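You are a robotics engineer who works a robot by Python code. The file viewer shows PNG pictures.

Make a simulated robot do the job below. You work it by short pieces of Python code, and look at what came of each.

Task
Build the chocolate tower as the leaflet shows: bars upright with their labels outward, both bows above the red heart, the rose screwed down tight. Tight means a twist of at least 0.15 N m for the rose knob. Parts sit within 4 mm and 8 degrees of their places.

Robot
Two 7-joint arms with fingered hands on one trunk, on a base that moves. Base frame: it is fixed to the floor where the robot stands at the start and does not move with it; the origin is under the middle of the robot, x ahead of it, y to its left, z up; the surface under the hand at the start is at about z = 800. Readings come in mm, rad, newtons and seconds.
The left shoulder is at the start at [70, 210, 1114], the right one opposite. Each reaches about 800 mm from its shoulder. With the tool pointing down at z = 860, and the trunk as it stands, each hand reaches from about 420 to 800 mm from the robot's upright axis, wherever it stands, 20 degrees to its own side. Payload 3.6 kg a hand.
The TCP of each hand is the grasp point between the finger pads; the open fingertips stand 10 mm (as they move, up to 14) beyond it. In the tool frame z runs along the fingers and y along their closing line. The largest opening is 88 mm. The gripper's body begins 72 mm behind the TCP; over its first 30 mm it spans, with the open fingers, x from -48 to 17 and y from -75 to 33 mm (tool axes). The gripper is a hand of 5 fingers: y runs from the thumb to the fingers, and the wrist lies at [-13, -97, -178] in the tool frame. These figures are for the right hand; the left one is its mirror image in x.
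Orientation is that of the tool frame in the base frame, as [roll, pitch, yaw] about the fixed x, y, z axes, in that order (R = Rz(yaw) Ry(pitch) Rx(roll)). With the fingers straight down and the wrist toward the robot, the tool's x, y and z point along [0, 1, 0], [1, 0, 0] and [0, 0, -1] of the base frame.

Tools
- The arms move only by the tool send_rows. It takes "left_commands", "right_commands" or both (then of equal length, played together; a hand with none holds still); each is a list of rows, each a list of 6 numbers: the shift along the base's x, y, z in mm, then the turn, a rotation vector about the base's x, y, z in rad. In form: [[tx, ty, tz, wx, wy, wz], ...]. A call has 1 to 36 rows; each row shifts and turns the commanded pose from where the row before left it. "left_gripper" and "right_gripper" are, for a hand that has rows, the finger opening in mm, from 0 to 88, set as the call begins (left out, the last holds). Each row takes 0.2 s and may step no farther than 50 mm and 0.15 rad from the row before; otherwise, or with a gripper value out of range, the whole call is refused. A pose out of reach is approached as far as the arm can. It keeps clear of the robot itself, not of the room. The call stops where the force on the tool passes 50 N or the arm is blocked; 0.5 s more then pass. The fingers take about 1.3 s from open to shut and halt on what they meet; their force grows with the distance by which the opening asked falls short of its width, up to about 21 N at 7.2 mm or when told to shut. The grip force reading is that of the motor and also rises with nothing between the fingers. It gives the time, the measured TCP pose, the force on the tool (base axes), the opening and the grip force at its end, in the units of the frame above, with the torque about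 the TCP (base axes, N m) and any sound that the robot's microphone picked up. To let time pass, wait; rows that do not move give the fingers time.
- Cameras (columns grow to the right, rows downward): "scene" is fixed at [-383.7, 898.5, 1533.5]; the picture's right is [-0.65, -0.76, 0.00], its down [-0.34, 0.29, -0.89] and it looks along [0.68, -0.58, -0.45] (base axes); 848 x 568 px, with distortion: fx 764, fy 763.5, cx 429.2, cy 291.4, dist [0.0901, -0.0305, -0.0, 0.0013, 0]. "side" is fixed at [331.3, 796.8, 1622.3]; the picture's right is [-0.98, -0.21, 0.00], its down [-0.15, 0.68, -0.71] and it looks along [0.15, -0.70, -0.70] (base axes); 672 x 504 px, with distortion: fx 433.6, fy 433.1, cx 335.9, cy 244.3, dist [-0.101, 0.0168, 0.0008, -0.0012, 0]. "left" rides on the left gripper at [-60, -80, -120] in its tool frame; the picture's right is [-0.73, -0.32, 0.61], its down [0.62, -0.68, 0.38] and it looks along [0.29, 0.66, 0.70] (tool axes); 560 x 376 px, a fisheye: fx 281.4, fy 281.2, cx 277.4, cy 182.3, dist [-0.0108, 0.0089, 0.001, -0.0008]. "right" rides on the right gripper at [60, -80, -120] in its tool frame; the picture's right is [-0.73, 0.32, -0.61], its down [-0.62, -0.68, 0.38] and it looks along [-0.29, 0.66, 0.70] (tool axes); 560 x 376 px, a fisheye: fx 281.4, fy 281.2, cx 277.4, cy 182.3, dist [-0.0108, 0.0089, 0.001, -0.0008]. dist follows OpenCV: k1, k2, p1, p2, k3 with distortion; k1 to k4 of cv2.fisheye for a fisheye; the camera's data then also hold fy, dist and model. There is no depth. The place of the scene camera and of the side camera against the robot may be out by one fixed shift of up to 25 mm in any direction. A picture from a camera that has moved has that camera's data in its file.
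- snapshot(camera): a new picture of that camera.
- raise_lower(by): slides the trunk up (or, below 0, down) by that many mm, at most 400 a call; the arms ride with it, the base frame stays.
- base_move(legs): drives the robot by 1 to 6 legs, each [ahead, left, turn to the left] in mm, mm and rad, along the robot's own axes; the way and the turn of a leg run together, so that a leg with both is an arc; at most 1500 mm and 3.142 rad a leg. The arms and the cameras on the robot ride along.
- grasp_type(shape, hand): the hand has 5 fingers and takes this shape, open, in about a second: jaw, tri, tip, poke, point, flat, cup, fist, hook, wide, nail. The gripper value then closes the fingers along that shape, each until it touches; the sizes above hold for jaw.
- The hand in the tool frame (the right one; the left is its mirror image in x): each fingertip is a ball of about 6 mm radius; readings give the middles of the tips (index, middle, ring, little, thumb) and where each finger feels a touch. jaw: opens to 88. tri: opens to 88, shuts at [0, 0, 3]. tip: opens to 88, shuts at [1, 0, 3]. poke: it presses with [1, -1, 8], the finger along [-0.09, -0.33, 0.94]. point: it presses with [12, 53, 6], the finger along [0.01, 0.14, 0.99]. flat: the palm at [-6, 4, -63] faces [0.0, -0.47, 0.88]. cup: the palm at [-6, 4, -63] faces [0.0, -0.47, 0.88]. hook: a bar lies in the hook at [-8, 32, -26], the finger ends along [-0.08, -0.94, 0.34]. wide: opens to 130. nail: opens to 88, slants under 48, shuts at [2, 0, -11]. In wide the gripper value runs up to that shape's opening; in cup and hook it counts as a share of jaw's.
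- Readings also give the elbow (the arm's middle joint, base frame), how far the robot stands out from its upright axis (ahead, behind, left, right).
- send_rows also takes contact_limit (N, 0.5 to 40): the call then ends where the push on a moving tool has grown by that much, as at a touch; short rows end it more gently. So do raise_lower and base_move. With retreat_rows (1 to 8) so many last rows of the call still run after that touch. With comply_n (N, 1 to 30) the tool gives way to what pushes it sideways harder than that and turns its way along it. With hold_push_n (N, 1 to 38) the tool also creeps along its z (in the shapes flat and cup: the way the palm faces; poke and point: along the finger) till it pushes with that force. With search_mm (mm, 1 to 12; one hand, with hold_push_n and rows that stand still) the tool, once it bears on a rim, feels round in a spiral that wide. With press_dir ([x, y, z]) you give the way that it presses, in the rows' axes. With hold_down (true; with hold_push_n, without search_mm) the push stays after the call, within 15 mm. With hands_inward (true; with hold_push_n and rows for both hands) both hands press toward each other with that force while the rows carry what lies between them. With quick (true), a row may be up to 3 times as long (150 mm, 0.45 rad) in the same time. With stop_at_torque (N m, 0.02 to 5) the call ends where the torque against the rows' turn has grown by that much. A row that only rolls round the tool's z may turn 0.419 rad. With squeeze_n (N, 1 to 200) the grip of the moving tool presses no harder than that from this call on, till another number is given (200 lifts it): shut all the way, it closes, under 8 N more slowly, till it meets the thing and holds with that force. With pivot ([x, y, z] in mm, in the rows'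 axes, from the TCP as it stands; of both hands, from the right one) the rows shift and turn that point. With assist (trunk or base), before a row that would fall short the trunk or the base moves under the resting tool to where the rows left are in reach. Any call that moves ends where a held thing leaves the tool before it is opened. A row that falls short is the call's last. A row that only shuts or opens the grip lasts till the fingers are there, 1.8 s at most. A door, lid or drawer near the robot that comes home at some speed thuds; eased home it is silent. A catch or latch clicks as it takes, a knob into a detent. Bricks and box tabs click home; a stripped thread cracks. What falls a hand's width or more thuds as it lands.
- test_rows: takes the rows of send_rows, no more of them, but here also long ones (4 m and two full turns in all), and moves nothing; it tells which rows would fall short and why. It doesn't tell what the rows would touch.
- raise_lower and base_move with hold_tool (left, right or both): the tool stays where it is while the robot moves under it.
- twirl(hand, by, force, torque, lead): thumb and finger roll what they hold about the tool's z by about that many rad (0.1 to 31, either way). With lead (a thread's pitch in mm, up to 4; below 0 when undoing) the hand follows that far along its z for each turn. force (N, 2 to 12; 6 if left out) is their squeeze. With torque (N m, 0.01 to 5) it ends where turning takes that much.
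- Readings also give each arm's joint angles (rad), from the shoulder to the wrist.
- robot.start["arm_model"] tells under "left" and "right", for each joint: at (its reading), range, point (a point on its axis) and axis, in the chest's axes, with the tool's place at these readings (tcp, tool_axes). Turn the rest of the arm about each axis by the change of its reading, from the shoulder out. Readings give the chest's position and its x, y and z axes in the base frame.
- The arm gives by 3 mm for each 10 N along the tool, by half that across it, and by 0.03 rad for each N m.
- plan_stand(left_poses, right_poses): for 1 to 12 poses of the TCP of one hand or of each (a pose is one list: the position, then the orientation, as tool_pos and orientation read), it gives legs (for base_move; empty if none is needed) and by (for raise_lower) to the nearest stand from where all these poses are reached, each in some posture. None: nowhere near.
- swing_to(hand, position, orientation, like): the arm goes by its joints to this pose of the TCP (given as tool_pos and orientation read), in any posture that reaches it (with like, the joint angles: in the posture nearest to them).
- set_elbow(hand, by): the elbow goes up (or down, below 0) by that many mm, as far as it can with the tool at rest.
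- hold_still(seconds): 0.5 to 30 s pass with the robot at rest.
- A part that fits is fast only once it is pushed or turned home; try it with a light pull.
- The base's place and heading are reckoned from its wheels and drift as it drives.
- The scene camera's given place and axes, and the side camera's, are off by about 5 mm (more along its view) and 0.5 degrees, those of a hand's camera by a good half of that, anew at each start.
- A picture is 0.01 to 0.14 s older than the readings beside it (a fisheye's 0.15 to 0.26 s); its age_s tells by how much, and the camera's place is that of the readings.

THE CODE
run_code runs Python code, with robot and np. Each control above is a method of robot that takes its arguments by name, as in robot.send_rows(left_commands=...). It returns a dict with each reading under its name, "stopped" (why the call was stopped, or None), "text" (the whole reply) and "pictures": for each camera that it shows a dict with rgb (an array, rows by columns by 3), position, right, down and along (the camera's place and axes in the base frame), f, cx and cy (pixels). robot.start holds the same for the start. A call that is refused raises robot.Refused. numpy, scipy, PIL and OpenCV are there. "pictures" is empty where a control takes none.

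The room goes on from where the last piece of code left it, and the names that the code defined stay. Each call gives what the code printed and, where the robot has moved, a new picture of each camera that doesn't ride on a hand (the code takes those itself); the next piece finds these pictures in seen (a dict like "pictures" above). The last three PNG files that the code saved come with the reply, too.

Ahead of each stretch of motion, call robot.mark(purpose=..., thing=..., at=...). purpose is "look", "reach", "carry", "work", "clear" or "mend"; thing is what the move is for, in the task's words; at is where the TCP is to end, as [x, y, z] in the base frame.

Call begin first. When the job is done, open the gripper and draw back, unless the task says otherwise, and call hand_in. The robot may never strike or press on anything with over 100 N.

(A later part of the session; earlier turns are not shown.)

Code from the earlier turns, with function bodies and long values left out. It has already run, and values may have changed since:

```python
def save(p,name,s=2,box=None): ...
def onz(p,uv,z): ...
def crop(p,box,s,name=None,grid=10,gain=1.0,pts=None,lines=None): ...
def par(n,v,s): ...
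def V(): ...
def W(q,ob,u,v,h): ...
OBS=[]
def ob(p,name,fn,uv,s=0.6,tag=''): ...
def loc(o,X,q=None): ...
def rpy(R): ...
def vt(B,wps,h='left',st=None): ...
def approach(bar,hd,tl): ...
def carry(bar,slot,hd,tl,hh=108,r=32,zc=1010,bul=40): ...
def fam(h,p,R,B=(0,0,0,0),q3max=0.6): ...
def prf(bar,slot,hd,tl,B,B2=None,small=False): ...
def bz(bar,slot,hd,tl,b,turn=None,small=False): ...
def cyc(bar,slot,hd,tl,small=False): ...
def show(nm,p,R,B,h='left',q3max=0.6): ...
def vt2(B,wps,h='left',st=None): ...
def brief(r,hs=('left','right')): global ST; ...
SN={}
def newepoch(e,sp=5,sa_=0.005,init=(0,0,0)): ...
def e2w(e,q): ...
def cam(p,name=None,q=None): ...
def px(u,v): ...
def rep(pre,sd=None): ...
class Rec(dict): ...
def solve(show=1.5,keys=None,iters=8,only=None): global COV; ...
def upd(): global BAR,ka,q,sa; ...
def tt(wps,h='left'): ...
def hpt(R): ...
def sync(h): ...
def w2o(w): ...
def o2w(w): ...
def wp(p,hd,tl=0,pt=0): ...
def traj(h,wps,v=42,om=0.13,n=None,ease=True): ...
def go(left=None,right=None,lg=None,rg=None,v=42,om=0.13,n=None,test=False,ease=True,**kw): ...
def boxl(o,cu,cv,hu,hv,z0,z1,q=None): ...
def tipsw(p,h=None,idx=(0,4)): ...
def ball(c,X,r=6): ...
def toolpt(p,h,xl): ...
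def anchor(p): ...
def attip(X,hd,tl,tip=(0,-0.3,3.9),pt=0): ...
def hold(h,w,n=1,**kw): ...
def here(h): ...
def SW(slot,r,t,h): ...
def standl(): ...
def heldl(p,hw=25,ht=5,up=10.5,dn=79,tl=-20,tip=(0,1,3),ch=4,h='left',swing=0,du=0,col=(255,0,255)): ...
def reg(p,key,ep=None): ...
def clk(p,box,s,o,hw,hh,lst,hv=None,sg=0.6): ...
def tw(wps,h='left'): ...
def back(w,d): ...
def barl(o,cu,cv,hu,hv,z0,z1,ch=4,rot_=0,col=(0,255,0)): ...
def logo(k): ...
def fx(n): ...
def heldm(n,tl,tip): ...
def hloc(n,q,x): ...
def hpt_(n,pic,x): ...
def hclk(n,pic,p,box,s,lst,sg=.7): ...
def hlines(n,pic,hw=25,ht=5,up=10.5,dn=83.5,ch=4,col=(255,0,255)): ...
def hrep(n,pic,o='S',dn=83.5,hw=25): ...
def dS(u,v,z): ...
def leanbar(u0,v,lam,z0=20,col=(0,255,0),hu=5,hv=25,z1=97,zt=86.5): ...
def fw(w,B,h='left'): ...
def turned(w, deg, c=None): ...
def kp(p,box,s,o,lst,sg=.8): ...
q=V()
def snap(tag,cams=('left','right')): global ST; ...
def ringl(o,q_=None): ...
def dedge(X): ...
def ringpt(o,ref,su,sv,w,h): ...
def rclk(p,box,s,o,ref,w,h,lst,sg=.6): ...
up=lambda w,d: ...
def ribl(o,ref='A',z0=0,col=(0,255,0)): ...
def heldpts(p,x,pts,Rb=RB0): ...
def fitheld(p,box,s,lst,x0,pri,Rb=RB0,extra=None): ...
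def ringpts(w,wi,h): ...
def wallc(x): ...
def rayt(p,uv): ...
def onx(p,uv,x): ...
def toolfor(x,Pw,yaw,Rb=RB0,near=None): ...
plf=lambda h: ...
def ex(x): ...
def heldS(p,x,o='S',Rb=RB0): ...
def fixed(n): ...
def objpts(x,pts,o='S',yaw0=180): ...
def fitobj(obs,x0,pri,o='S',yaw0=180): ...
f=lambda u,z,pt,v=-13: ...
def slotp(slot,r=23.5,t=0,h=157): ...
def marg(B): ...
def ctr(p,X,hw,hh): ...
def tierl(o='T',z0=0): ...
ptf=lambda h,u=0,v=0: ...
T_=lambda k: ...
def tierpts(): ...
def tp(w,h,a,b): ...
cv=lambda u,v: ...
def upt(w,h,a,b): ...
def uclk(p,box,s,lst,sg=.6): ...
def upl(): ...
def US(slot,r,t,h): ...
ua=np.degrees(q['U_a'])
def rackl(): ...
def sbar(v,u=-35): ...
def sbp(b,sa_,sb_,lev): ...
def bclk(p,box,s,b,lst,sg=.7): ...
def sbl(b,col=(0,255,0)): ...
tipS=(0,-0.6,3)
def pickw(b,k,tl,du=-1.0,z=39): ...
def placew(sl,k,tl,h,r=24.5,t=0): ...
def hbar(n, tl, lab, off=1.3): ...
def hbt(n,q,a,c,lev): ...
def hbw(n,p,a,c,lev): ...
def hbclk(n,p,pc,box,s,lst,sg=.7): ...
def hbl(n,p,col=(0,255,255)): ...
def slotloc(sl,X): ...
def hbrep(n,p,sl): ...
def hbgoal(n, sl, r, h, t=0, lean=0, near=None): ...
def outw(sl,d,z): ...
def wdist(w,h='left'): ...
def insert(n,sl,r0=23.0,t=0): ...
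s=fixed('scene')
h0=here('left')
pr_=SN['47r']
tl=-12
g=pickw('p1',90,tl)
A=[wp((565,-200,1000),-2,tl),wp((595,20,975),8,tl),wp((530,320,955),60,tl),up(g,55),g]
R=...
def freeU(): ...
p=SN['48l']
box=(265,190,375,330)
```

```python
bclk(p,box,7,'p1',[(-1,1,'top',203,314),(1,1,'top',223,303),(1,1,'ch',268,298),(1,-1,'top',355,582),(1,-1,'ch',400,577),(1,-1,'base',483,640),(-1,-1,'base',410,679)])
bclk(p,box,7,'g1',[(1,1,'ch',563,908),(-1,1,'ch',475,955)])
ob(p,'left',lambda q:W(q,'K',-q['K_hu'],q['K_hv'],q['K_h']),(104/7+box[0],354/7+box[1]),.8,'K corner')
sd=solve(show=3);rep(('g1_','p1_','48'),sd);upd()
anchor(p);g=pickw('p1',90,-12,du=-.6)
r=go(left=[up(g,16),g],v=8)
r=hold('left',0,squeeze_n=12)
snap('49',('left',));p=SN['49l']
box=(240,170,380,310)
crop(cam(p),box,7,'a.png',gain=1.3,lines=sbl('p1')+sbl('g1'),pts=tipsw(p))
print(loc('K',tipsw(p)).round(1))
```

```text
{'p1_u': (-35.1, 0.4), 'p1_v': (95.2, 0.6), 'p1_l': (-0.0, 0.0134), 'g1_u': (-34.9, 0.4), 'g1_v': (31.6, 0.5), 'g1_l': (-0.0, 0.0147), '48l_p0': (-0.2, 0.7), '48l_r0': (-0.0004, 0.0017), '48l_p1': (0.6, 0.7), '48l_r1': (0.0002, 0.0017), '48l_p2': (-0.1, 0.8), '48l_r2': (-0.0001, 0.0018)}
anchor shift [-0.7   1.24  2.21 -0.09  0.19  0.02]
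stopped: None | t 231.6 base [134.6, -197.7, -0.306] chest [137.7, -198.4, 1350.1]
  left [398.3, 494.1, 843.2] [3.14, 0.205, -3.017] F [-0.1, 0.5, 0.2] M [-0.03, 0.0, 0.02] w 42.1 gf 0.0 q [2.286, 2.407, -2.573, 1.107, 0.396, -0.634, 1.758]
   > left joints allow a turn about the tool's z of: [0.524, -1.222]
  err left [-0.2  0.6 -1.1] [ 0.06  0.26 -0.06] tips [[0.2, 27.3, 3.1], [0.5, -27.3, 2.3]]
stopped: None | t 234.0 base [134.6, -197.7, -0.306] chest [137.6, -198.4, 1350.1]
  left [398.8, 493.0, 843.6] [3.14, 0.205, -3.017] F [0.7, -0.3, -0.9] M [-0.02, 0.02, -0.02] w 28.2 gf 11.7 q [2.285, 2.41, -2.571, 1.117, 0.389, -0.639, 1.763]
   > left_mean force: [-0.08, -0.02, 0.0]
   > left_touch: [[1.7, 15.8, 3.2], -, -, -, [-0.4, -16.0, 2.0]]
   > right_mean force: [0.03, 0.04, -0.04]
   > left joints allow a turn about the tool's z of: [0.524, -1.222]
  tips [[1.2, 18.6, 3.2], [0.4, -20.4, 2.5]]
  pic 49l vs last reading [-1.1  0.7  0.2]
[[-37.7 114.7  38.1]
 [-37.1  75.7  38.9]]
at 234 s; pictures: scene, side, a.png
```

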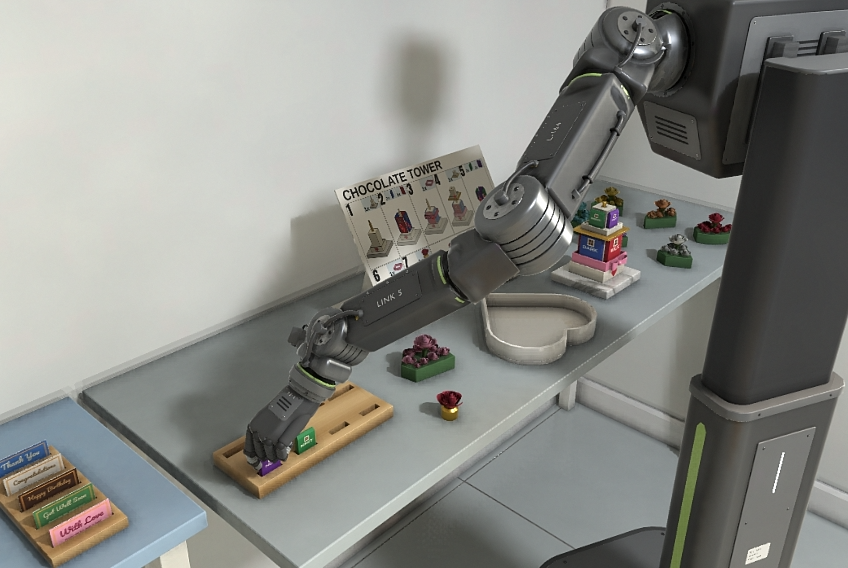

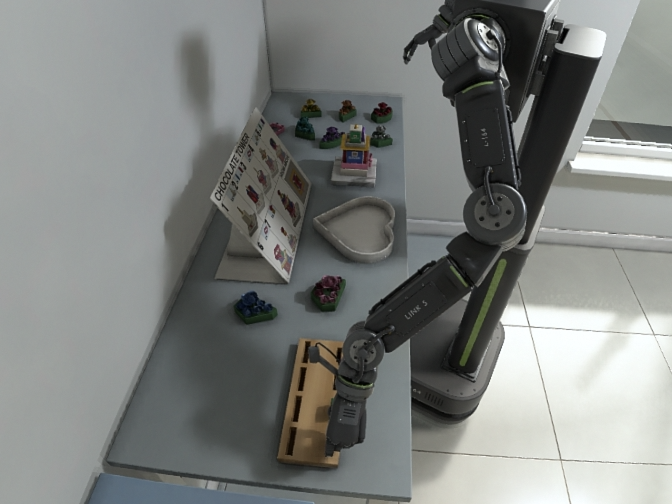

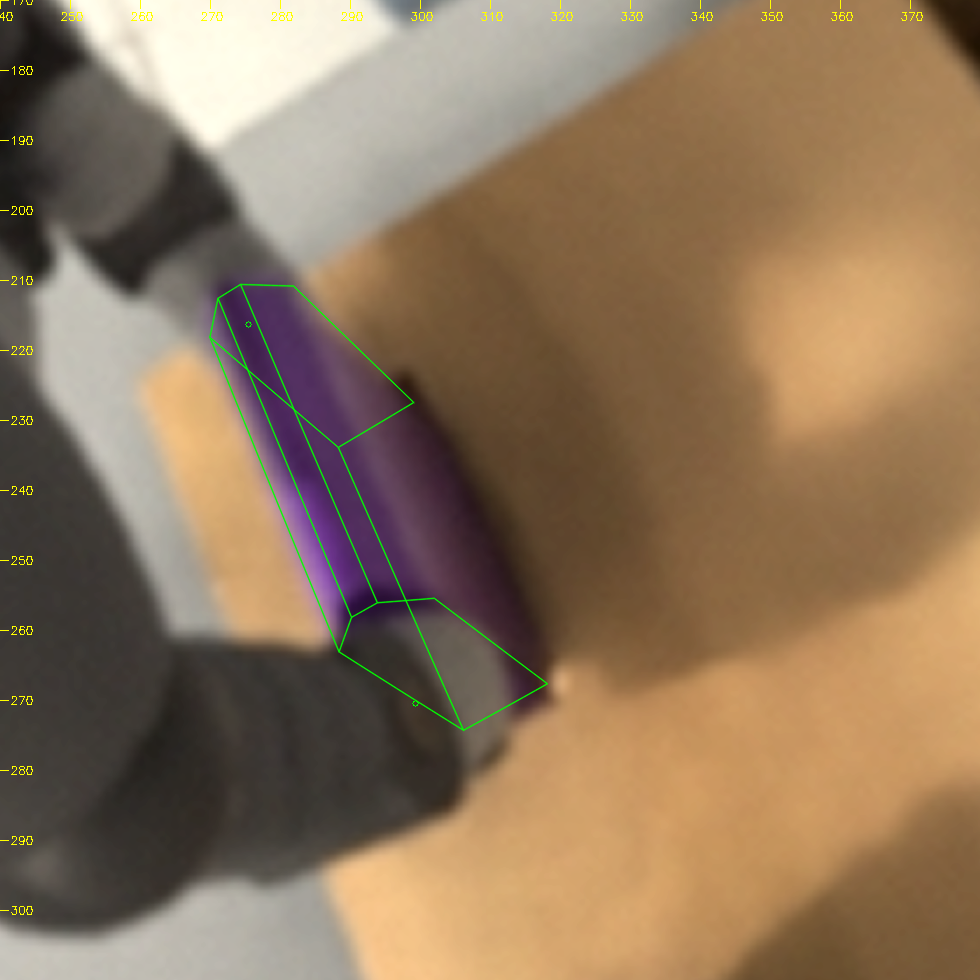

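```python
tl=-12
robot.mark(purpose='carry',thing='small purple bar',at=[round(float(x),1) for x in w2o(placew('back',-90,tl,38))[:3]])
h0=here('left')
R=[up(h0,70),wp((530,320,965),55,tl),wp((590,20,985),-5,tl),wp((578,-220,1020),-55,tl),placew('back',-90,tl,92,35),placew('back',-90,tl,61,28)]
print(tw([up(h0,26)]+R+[placew('back',-90,tl,36)]))
r=go(left=[up(h0,26)],v=8)
r=go(left=R,v=42,om=.135)
snap('50');p=SN['50l'];pr_=SN['50r']
box=(240,160,440,350)
crop(cam(p),box,5,'a.png',gain=1.2);crop(cam(p),box,5,'b.png',gain=1.2,lines=upl());crop(cam(pr_),(100,0,180,65),12,'c.png',gain=1.4)
```

```text
every row is in reach
stopped: None | t 235.5 base [134.6, -197.7, -0.306] chest [137.6, -198.4, 1350.1]
  left [399.1, 493.4, 868.4] [3.14, 0.205, -3.017] F [0.6, 0.4, 0.6] M [-0.01, 0.01, 0.0] w 28.2 gf 12.2 q [2.189, 2.41, -2.501, 1.225, 0.424, -0.695, 1.761]
   > left_touch: [[0.9, 16.4, 3.0], -, -, -, [0.5, -16.3, 1.8]]
   > left joints allow a turn about the tool's z of: [0.524, -1.396]
  err left [ 0.6 -0.1 -1.9] [ 0.06  0.26 -0.06] tips [[1.2, 18.6, 3.2], [0.4, -20.4, 2.5]]
stopped: None | t 242.3 base [134.6, -197.7, -0.306] chest [140.1, -201.8, 1347.9]
  left [549.8, -379.7, 983.1] [3.139, 0.211, 0.13] F [-0.3, 0.3, 0.5] M [-0.02, 0.01, 0.0] w 27.7 gf 12.1 q [1.51, 0.347, -2.124, 1.635, 1.6, -0.328, 0.152]
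   > left_touch: [[0.3, 15.9, 2.4], -, -, -, [0.1, -16.2, 1.8]]
   > left joints allow a turn about the tool's z of: [0.0, 0.0]
  err left [-0.3  0.7 -1.7] [-0.16  0.07  0.15] tips [[1.2, 18.6, 3.2], [0.4, -20.4, 2.5]]
  pic 50l vs last reading [ 0.4 -0.3 -1.2]
  pic 50r vs last reading [ 0.1  0.  -1.2]
at 242 s; pictures: scene, side, a.png, b.png, c.png
```

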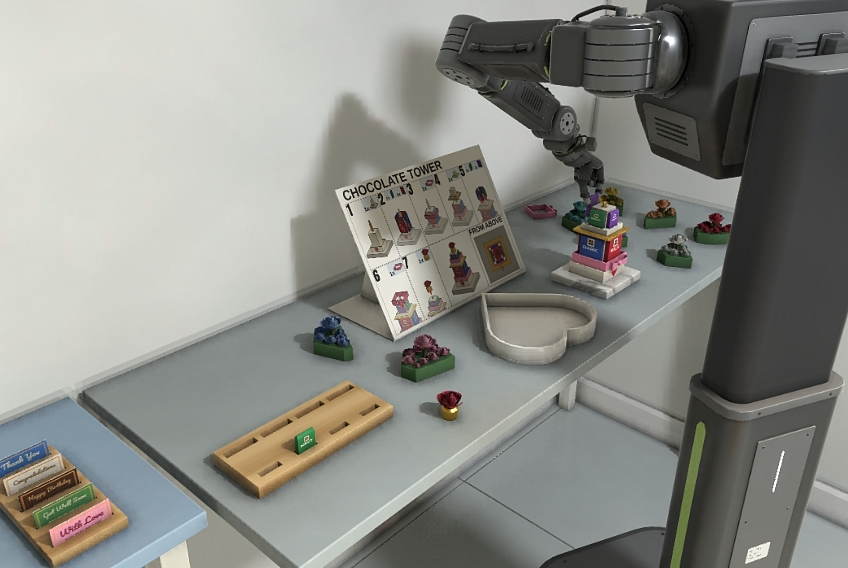

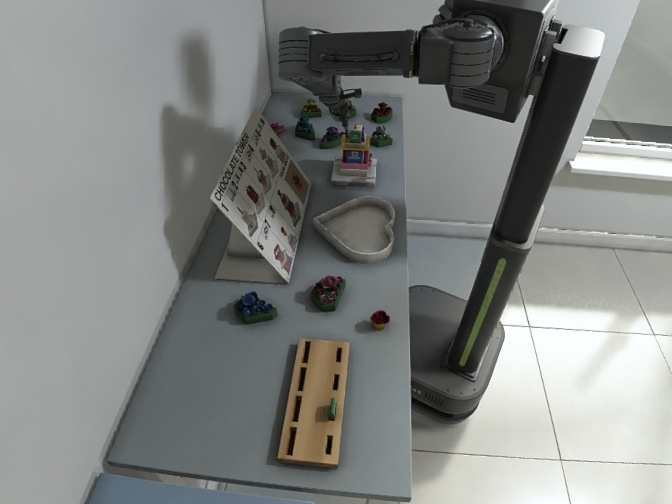

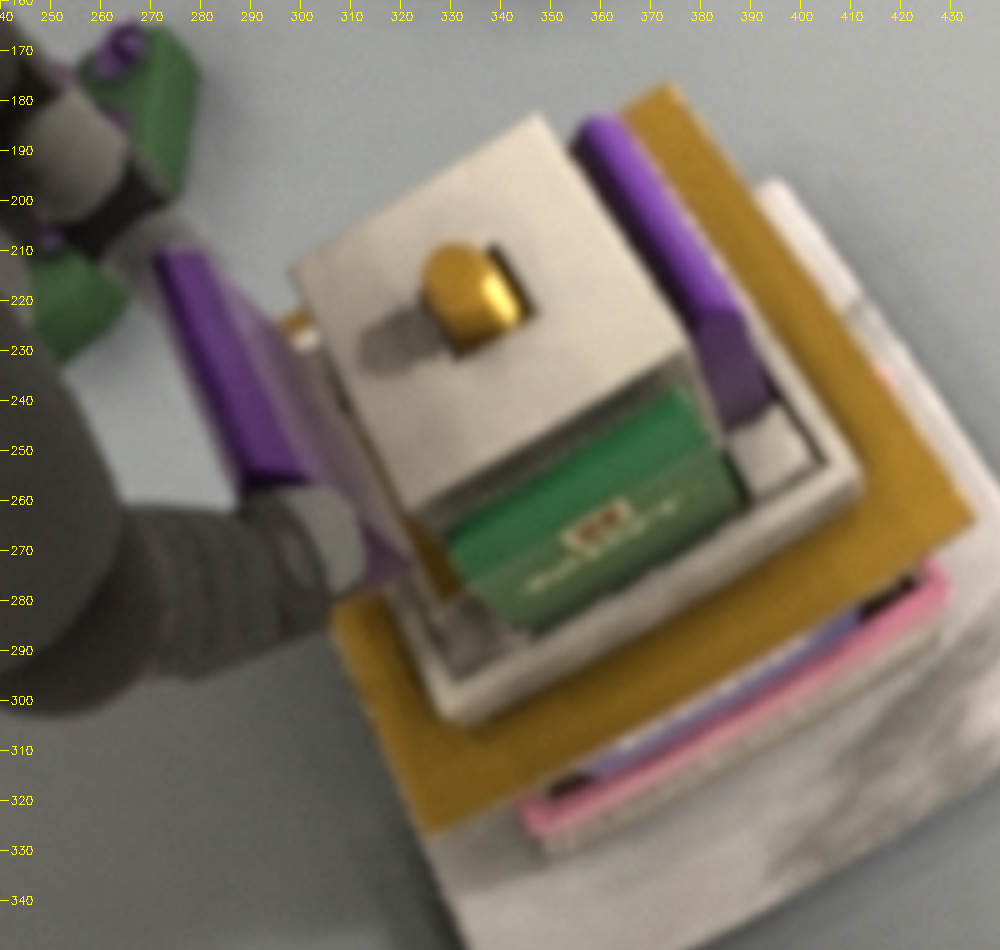

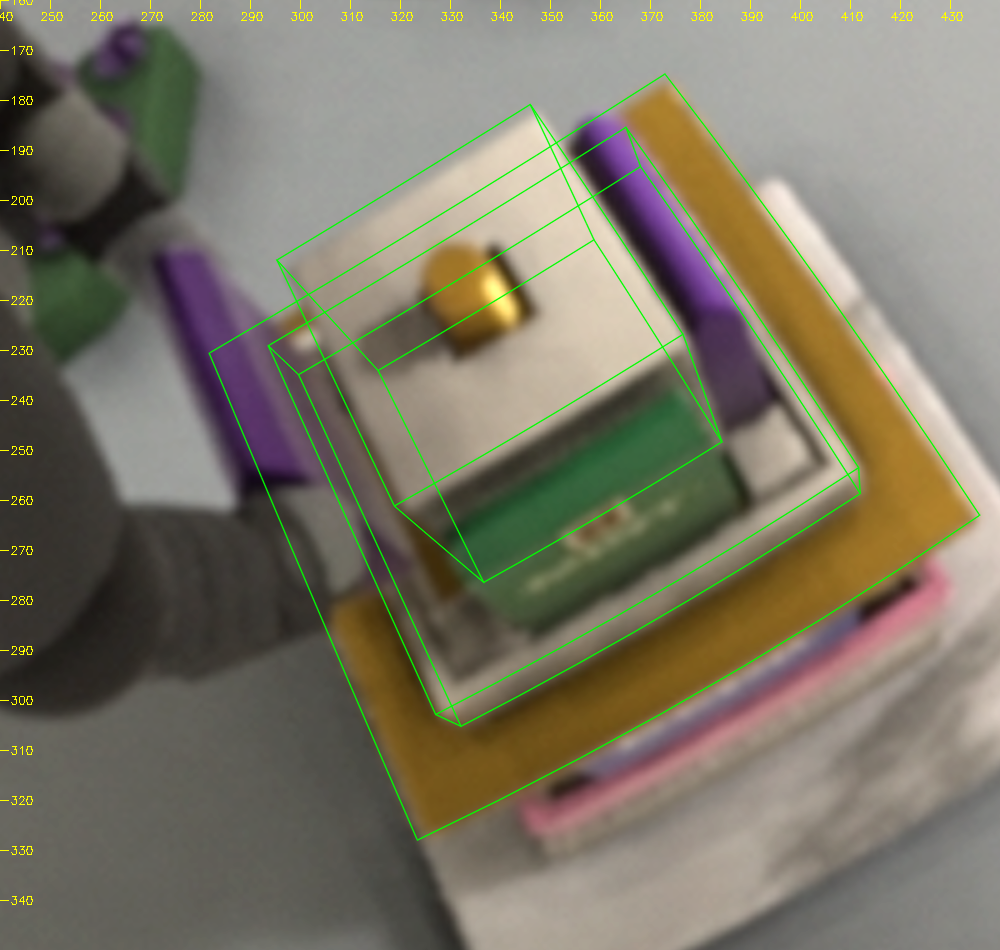

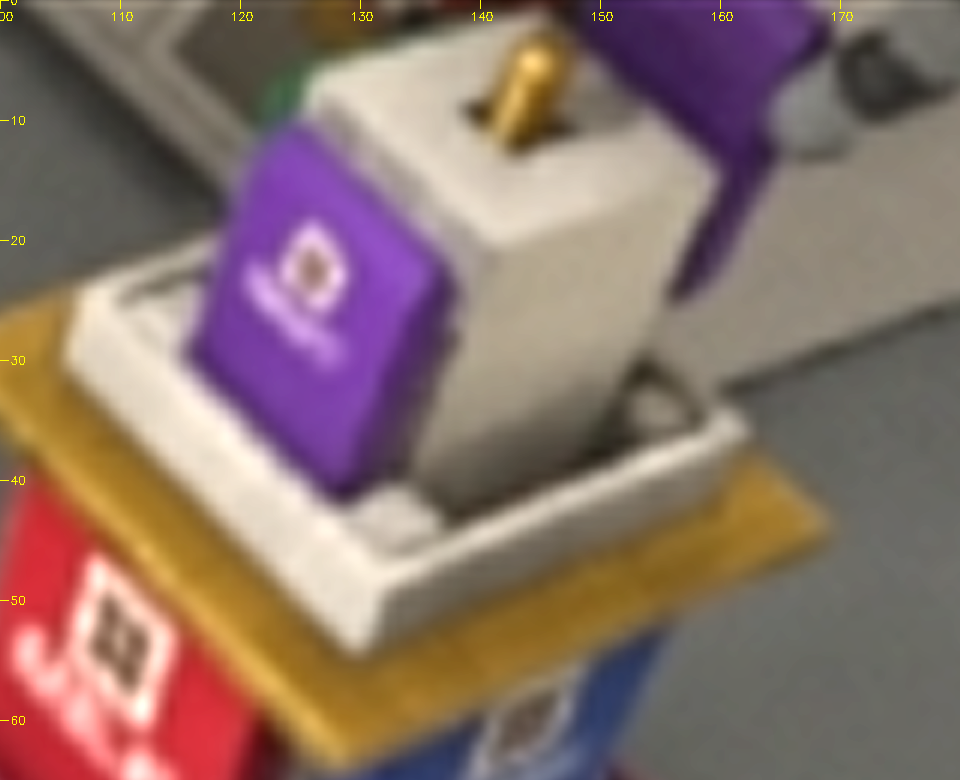

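```python
hbar('s3',-12,1,2.2)
uclk(p,box,5,[('pl','t',-1,-1,671,81),('pl','t',-1,1,977,519),('pl','t',1,1,426,838),('c','ch',-1,-1,538,111),('c','ch',-1,1,687,345),('c','ch',1,1,404,510),('c','ch',1,-1,289,270),('wi','wh',-1,1,826,462),('wi','wh',1,1,456,686)])
clk(p,box,5,'S','pl','ph',[(-1,-1,776,175)])
hbclk('s3',p,p,box,5,[(-1,1,'top',166,253),(-1,1,'ch',205,249),(-1,-1,'top',255,472),(-1,-1,'ch',298,470),(-1,-1,'low',411,566),(1,-1,'low',362,594)])
hbclk('s3',p,pr_,(100,0),12,[(1,1,'low',712,285)],sg=1)
uclk(pr_,(100,0),12,[('pl','t',1,-1,832,520),('c','ch',1,-1,720,170),('c','ch',-1,-1,500,245),('w','t',-1,-1,358,655)])
sd=solve(show=3);rep(('s3','50l','U_'),sd);upd();hbrep('s3',p,'back')
print(loc('S',W(q,'U',0,0,0)).round(1),np.degrees(q['U_a']-q['S_a']))
crop(cam(p),(260,195,350,295),9,'b.png',gain=1.5,lines=upl()+hbl('s3',p));crop(cam(p),(260,195,350,295),9,'a.png',gain=1.5);crop(cam(pr_),(130,0,180,50),16,'c.png',gain=1.4,lines=upl()+hbl('s3',p))
print(here('left'),hbgoal('s3','back',23,24))
```

```text
{'U_x': (520.5, 0.6), 'U_y': (-387.0, 0.6), 'U_a': (0.1195, 0.0043), 'U_z': (118.2, 0.5), '50l_p0': (0.5, 0.7), '50l_r0': (-0.0, 0.0016), '50l_p1': (-0.3, 0.7), '50l_r1': (0.0007, 0.0016), '50l_p2': (1.4, 0.7), '50l_r2': (-0.0, 0.0017), 's3p0': (-3.1, 0.4), 's3r0': (0.0, 0.0099), 's3p1': (-0.0, 0.4), 's3r1': (0.0, 0.0105), 's3p2': (-7.1, 0.7), 's3r2': (0.0, 0.0118)}
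top [[27.5, -16.0, 70.3], [27.7, 14.8, 70.6]]
low [[27.6, -15.6, 27.7], [27.7, 15.2, 28.0]]
tips [[29.6, -19.3, 59.6], [28.9, 19.7, 60.2]]
[0.  0.3 0. ] 0.1759615057843218
[ 548.88801927 -384.33557054  984.83728861  -83.17007141  -12.
    0.        ] [ 5.44827868e+02 -3.84223111e+02  9.79491338e+02 -8.28762306e+01
 -1.22308565e+01 -9.04859468e-01]
at 242 s; pictures: b.png, a.png, c.png
```

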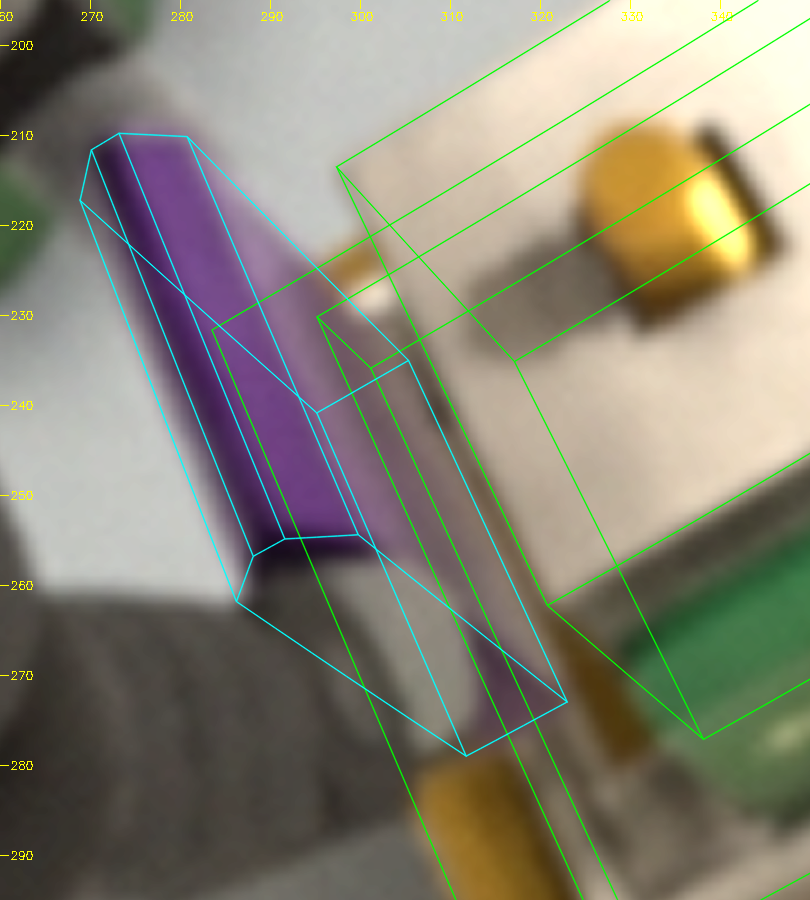

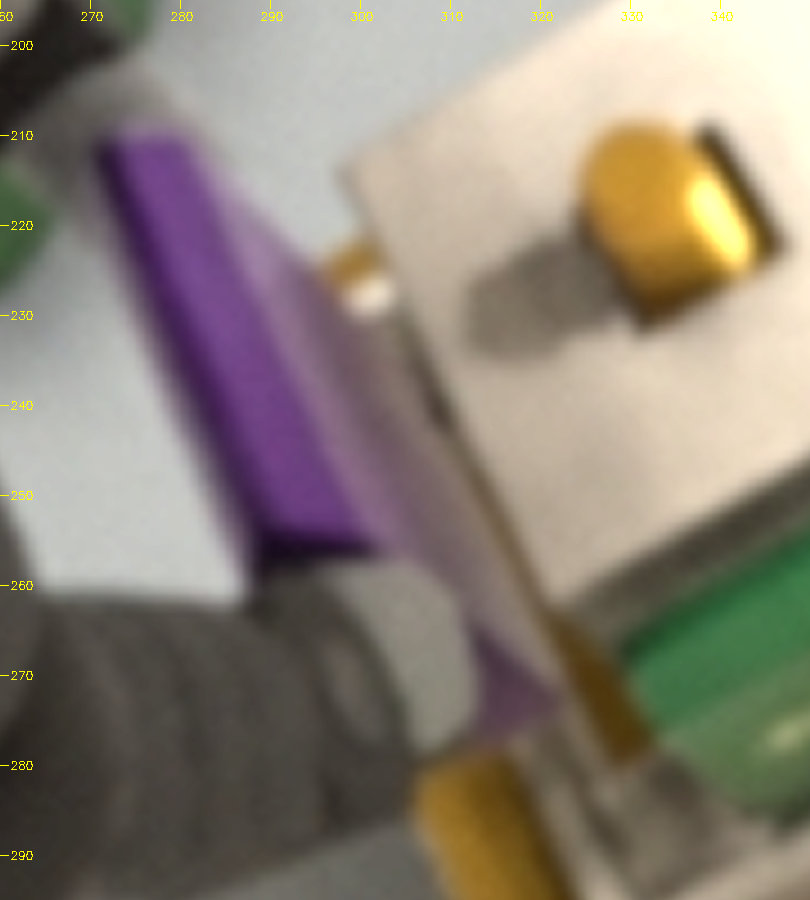

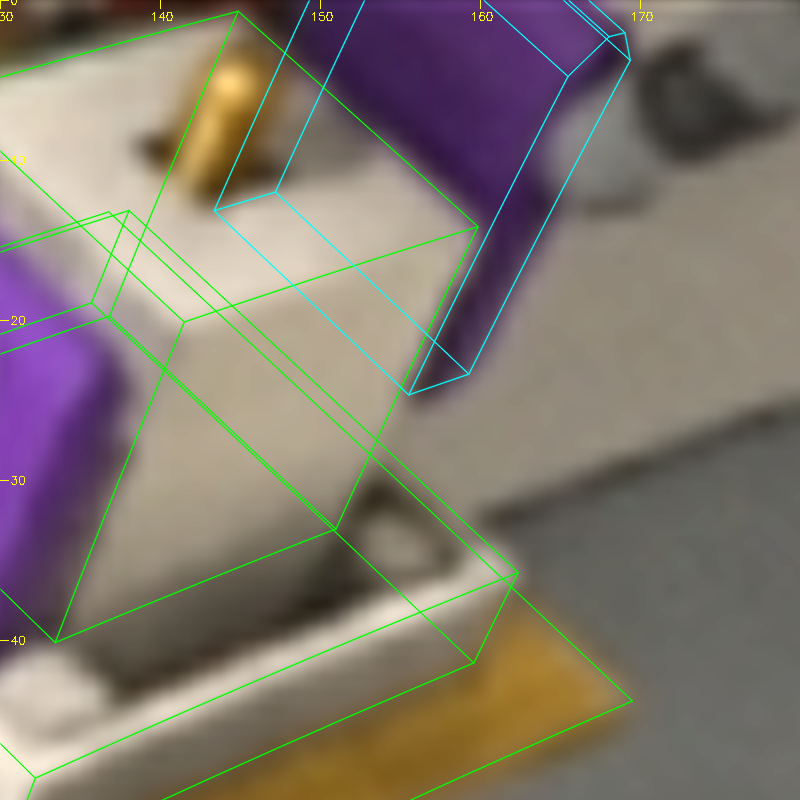

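```python
anchor(p)
r=insert('s3','back')
snap('51');p=SN['51l'];pr_=SN['51r']
hbrep('s3',p,'back')
crop(cam(p),(240,150,440,340),5,'b.png',gain=1.1,lines=upl()+hbl('s3',p));crop(cam(pr_),(100,0,180,65),12,'c.png',gain=1.4)
```

```text
anchor shift [ 0.59  0.1  -1.5   0.11 -0.16 -0.34]
stopped: stopped in row 10 (left hand): the force on the tool changed by as much as was asked; the commanded pose now lies on the row's line, as far along as the tool got | t 245.2 base [134.6, -197.7, -0.306] chest [140.1, -201.9, 1347.9]
  left [546.7, -380.1, 960.2] [3.127, 0.213, 0.128] F [1.5, -0.3, 0.6] M [-0.03, 0.01, 0.01] w 27.7 gf 12.0 q [1.456, 0.333, -2.138, 1.602, 1.548, -0.288, 0.166]
   > left_touch: [[-0.4, 15.7, 3.6], -, -, -, [0.0, -16.4, 2.1]]
   > left joints allow a turn about the tool's z of: [0.0, 0.0]
   > stopped in row 10 (left hand): the force on the tool changed by as much as was asked; the commanded pose now lies on the row's line, as far along as the tool got
  pic 51l vs last reading [0.1 0.2 0.4]
  pic 51r vs last reading [ 0.   0.1 -1.1]
top [[23.8, -15.1, 47.7], [23.9, 15.8, 47.8]]
low [[23.8, -15.0, 5.1], [23.9, 15.8, 5.2]]
tips [[25.9, -18.4, 37.1], [25.1, 20.6, 37.4]]
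at 245 s; pictures: scene, side, b.png, c.png
```

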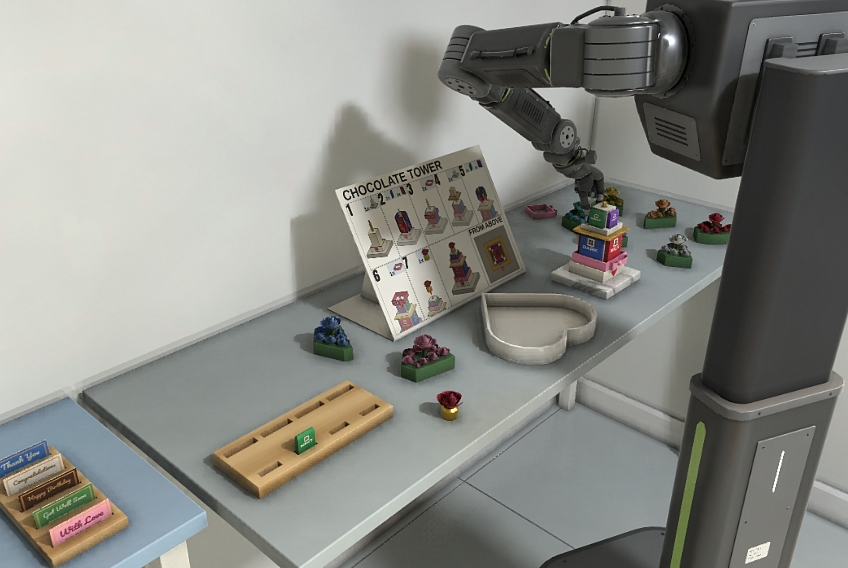

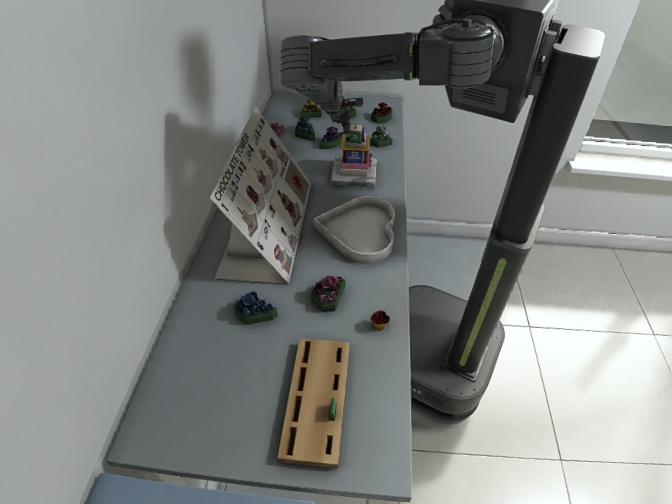

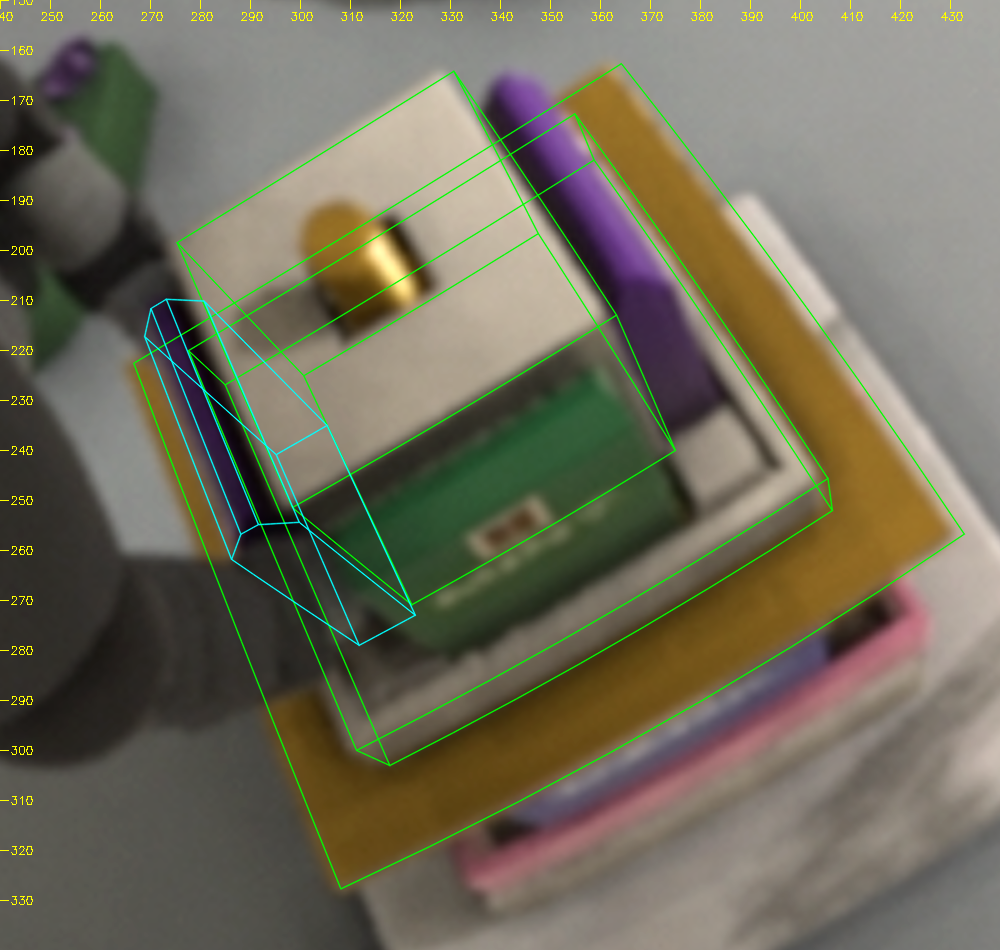

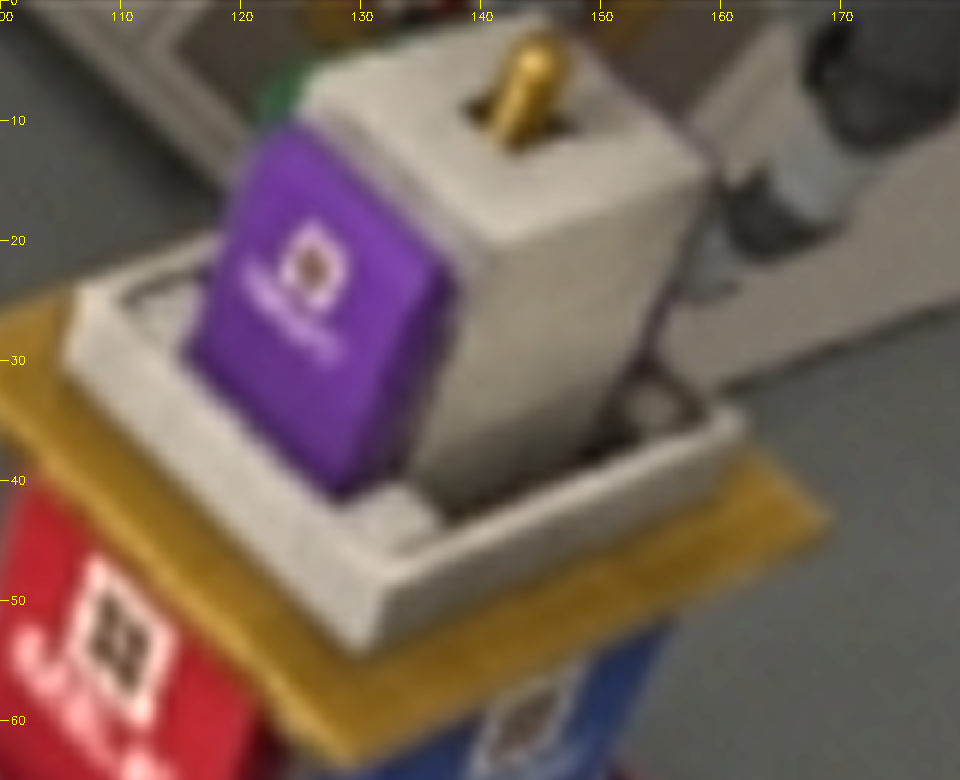

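```python
h0=here('left')
robot.mark(purpose='clear',thing='small purple bar',at=[round(float(x),1) for x in w2o(h0+outw('back',7,40))[:3]])
r=hold('left',36,n=2)
r=go(left=[h0+outw('back',2.5,14),h0+outw('back',8,42)],v=12)
snap('52');p=SN['52l'];pr_=SN['52r']
crop(cam(p),(260,160,450,350),5,'a.png',gain=1.1);save(p,'b.png',2)
ba=np.degrees(q['B_a']);print(q['B_x'],q['B_y'],ba,q['B_w'],q['B_h'])
pkB=attip(W(q,'B',0,0,8),ba,0,tipS);plB=[attip(US('back',0,0,h),ua-90,0,tipS) for h in(23,80)]
rs=[placew('right',-180,-10,h) for h in(37,65)]
for y in(-199,-280,-360,-440):
  x=137+(-199-y)*.118
  for th in(-20,-35,-50,-65):
    B=lambda dz:(x,y,np.radians(th),dz)
    print(y,th,'pick',[fw(pkB,B(dz)) for dz in(40,100,160,220)],'place',[min(fw(w,B(dz)) for w in plB) for dz in(160,220,280)],'right',[min(fw(w,B(dz)) for w in rs) for dz in(160,235)])
```

```text
stopped: None | t 246.8 base [134.6, -197.7, -0.306] chest [140.0, -201.8, 1347.9]
  left [546.5, -380.1, 960.2] [3.127, 0.213, 0.128] F [0.6, 0.6, -0.4] M [-0.03, 0.01, -0.01] w 35.6 gf 0.1 q [1.456, 0.333, -2.138, 1.602, 1.548, -0.288, 0.166]
   > left_mean force: [-0.14, 0.04, 0.33]
   > right_mean force: [0.18, -0.11, -0.33]
   > left joints allow a turn about the tool's z of: [0.0, 0.0]
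  tips [[1.2, 23.5, 3.3], [0.4, -23.7, 1.9]]
stopped: None | t 248.5 base [134.6, -197.7, -0.306] chest [140.1, -201.8, 1347.9]
  left [553.0, -379.8, 1001.7] [3.128, 0.213, 0.13] F [0.3, -0.1, 0.0] M [-0.02, 0.03, 0.02] w 37.1 gf 0.0 q [1.525, 0.377, -2.086, 1.667, 1.606, -0.361, 0.147]
   > left joints allow a turn about the tool's z of: [0.0, 0.0]
  err left [-1.6 -0.7 -0.5] [0.06 0.01 0.1 ] tips [[0.5, 24.2, 2.8], [-0.1, -24.9, 0.9]]
  pic 52l vs last reading [ 1.1 -1.   1.5]
  pic 52r vs last reading [ 0.1  0.1 -1.2]
868.5009790331574 -597.8129712040833 -24.016028174615997 31.48247241996213 14.387625055295093
-199 -20 pick [-1.0, -1.0, -1.0, -1.0] place [0.51, 0.59, 0.71] right [0.07, 0.05]
-199 -35 pick [-1.0, -1.0, -1.0, -1.0] place [0.28, 0.37, 0.5] right [0.24, 0.28]
-199 -50 pick [-1.0, -1.0, -1.0, -1.0] place [0.08, 0.18, 0.32] right [0.29, 0.35]
-199 -65 pick [0.56, -1.0, -1.0, -1.0] place [-1.0, 0.04, 0.19] right [0.29, 0.38]
-280 -20 pick [-1.0, -1.0, -1.0, -1.0] place [0.27, 0.36, 0.49] right [0.22, 0.25]
-280 -35 pick [-1.0, -1.0, -1.0, -1.0] place [0.06, 0.16, 0.3] right [0.3, 0.32]
-280 -50 pick [0.66, 0.4, -1.0, -1.0] place [-1.0, 0.01, 0.17] right [0.28, 0.36]
-280 -65 pick [0.65, 0.75, 0.66, -1.0] place [-1.0, -1.0, 0.09] right [0.16, 0.37]
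-360 -20 pick [-1.0, -1.0, -1.0, -1.0] place [0.09, 0.19, 0.33] right [0.27, 0.31]
-360 -35 pick [0.68, 0.47, -1.0, -1.0] place [-1.0, 0.03, 0.18] right [0.29, 0.35]
-360 -50 pick [0.63, 0.72, 0.76, -1.0] place [-1.0, -1.0, 0.09] right [0.2, 0.34]
-360 -65 pick [0.65, 0.74, 0.86, 0.77] place [-1.0, -1.0, 0.02] right [-0.23, 0.16]
-440 -20 pick [0.59, 0.33, -1.0, -1.0] place [-1.0, 0.09, 0.24] right [0.26, 0.28]
-440 -35 pick [0.66, 0.74, 0.75, -1.0] place [-1.0, -1.0, 0.14] right [0.2, 0.29]
-440 -50 pick [0.62, 0.74, 0.84, 0.82] place [-1.0, -1.0, 0.11] right [-0.04, 0.26]
-440 -65 pick [0.68, 0.79, 0.89, 1.0] place [-1.0, -5.0, -0.39] right [-4.91, -0.15]
at 249 s; pictures: scene, side, a.png, b.png
```

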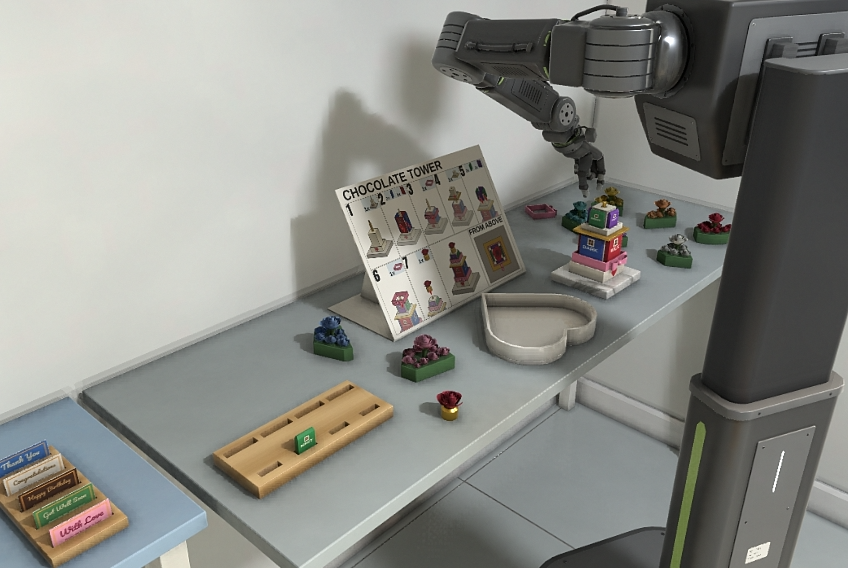

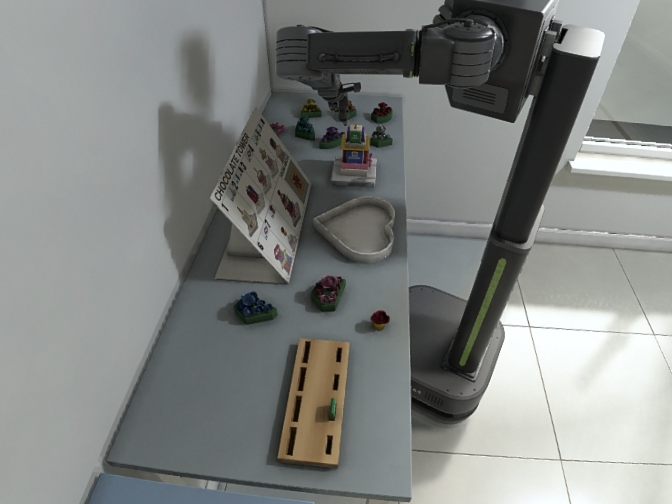

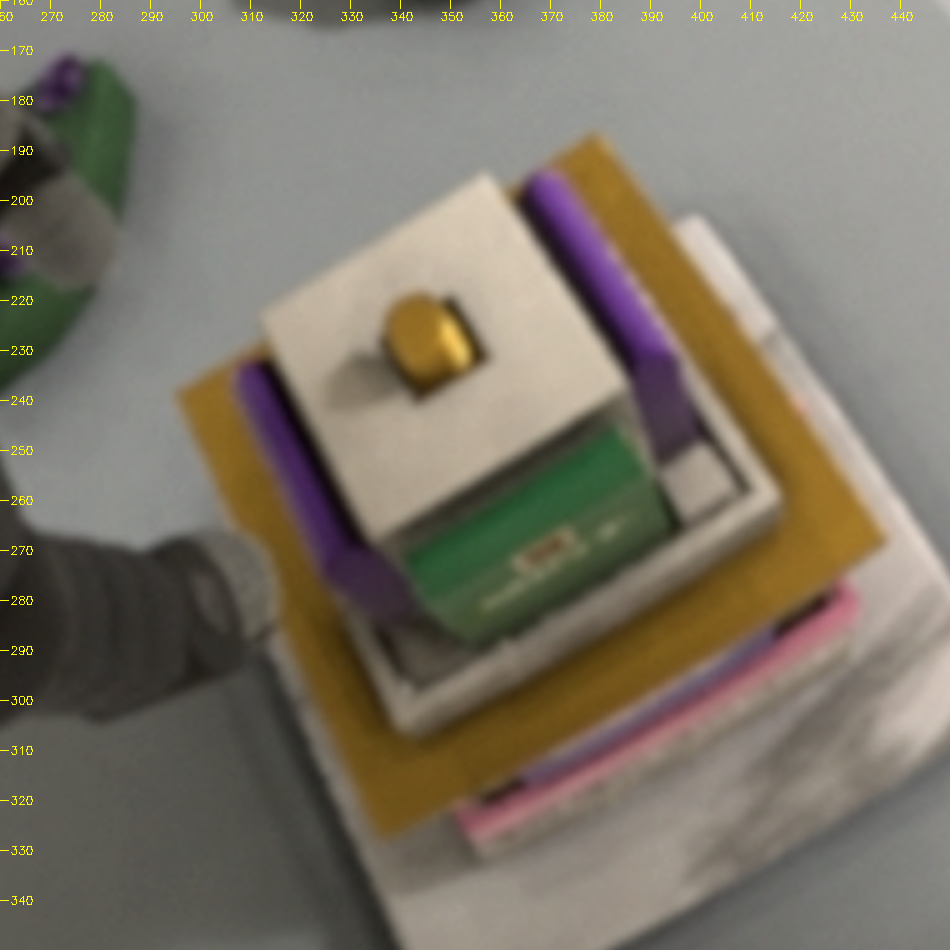

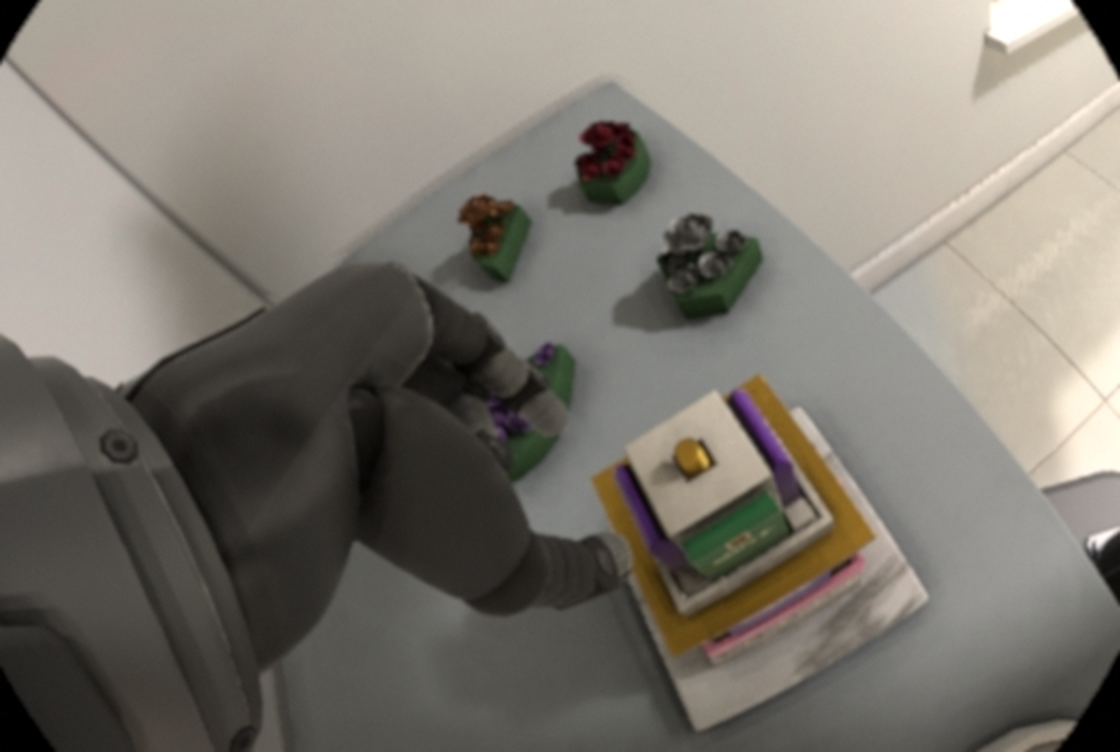

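```python
c=cam(p)
print('wall foot',[onz(c,np.array(uv)/2,0).round(0) for uv in((880,285),(1100,125))],'table edge',[onz(c,np.array(uv)/2,q['zt']).round(0) for uv in((612,82),(860,285),(1100,560))])
for th in(-62,-70,-78,-86):
    B=lambda dz:(135,-198,np.radians(th),dz)
    print(th,'pick',[fw(pkB,B(dz)) for dz in(20,50,80,110,140)],'right',[min(fw(w,B(dz)) for w in rs) for dz in(160,235)])
for th in(-18,-26,-34):
    B=(135,-198,np.radians(th),235)
    print(th,'rib',min(fw(w,B) for w in plB),'rose pick',{hd:fw(wp((355,210,822),hd),B) for hd in(-60,-30,0,30,60,90)},'screw',{hd:fw(wp((520.6,-387.2,995),hd),B) for hd in(30,0,-30,-60,-90,-120,-150,-180)})
g=pickw('g1',90,-10)
A=[wp((580,-220,1010),-55,-12),wp((590,20,985),-5,-12),wp((530,290,955),55,-11),up(g,55),g]
R=[up(g,70),wp((530,290,965),55,-10),wp((580,80,1010),0,-10),wp((570,20,1030),-40,-10)]
print(tw(A),'|',tw(A+R),[wdist(w) for w in A+R])
```

```text
wall foot [array([   -8., -1060.,     0.]), array([-1077., -1169.,     0.])] table edge [array([ 425., -995.,  802.]), array([ 371., -537.,  802.]), array([ 335., -289.,  802.])]
-62 pick [0.46, -1.0, -1.0, -1.0, -1.0] right [0.28, 0.39]
-70 pick [0.65, 0.68, 0.53, -1.0, -1.0] right [0.23, 0.36]
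-78 pick [0.65, 0.7, 0.76, 0.61, 0.36] right [0.08, 0.35]
-86 pick [0.66, 0.74, 0.8, 0.76, 0.6] right [-4.75, 0.13]
-18 rib 0.66 rose pick {-60: 0.7, -30: 0.57, 0: 0.47, 30: 0.33, 60: 0.25, 90: 0.23} screw {30: 0.04, 0: 0.17, -30: 0.29, -60: 0.51, -90: 0.71, -120: 0.72, -150: 0.5, -180: 0.22}
-26 rib 0.54 rose pick {-60: 0.52, -30: 0.38, 0: 0.32, 30: 0.25, 60: 0.13, 90: 0.26} screw {30: 0.14, 0: 0.16, -30: 0.23, -60: 0.48, -90: 0.58, -120: 0.74, -150: 0.54, -180: 0.3}
-34 rib 0.42 rose pick {-60: 0.33, -30: 0.26, 0: 0.22, 30: 0.21, 60: 0.16, 90: 0.34} screw {30: 0.1, 0: 0.12, -30: 0.17, -60: 0.37, -90: 0.47, -120: 0.65, -150: 0.59, -180: 0.35}
every row is in reach | every row is in reach [352, 315, 380, 459, 494, 450, 374, 308, 324]
at 249 s; pictures: scene, side
```

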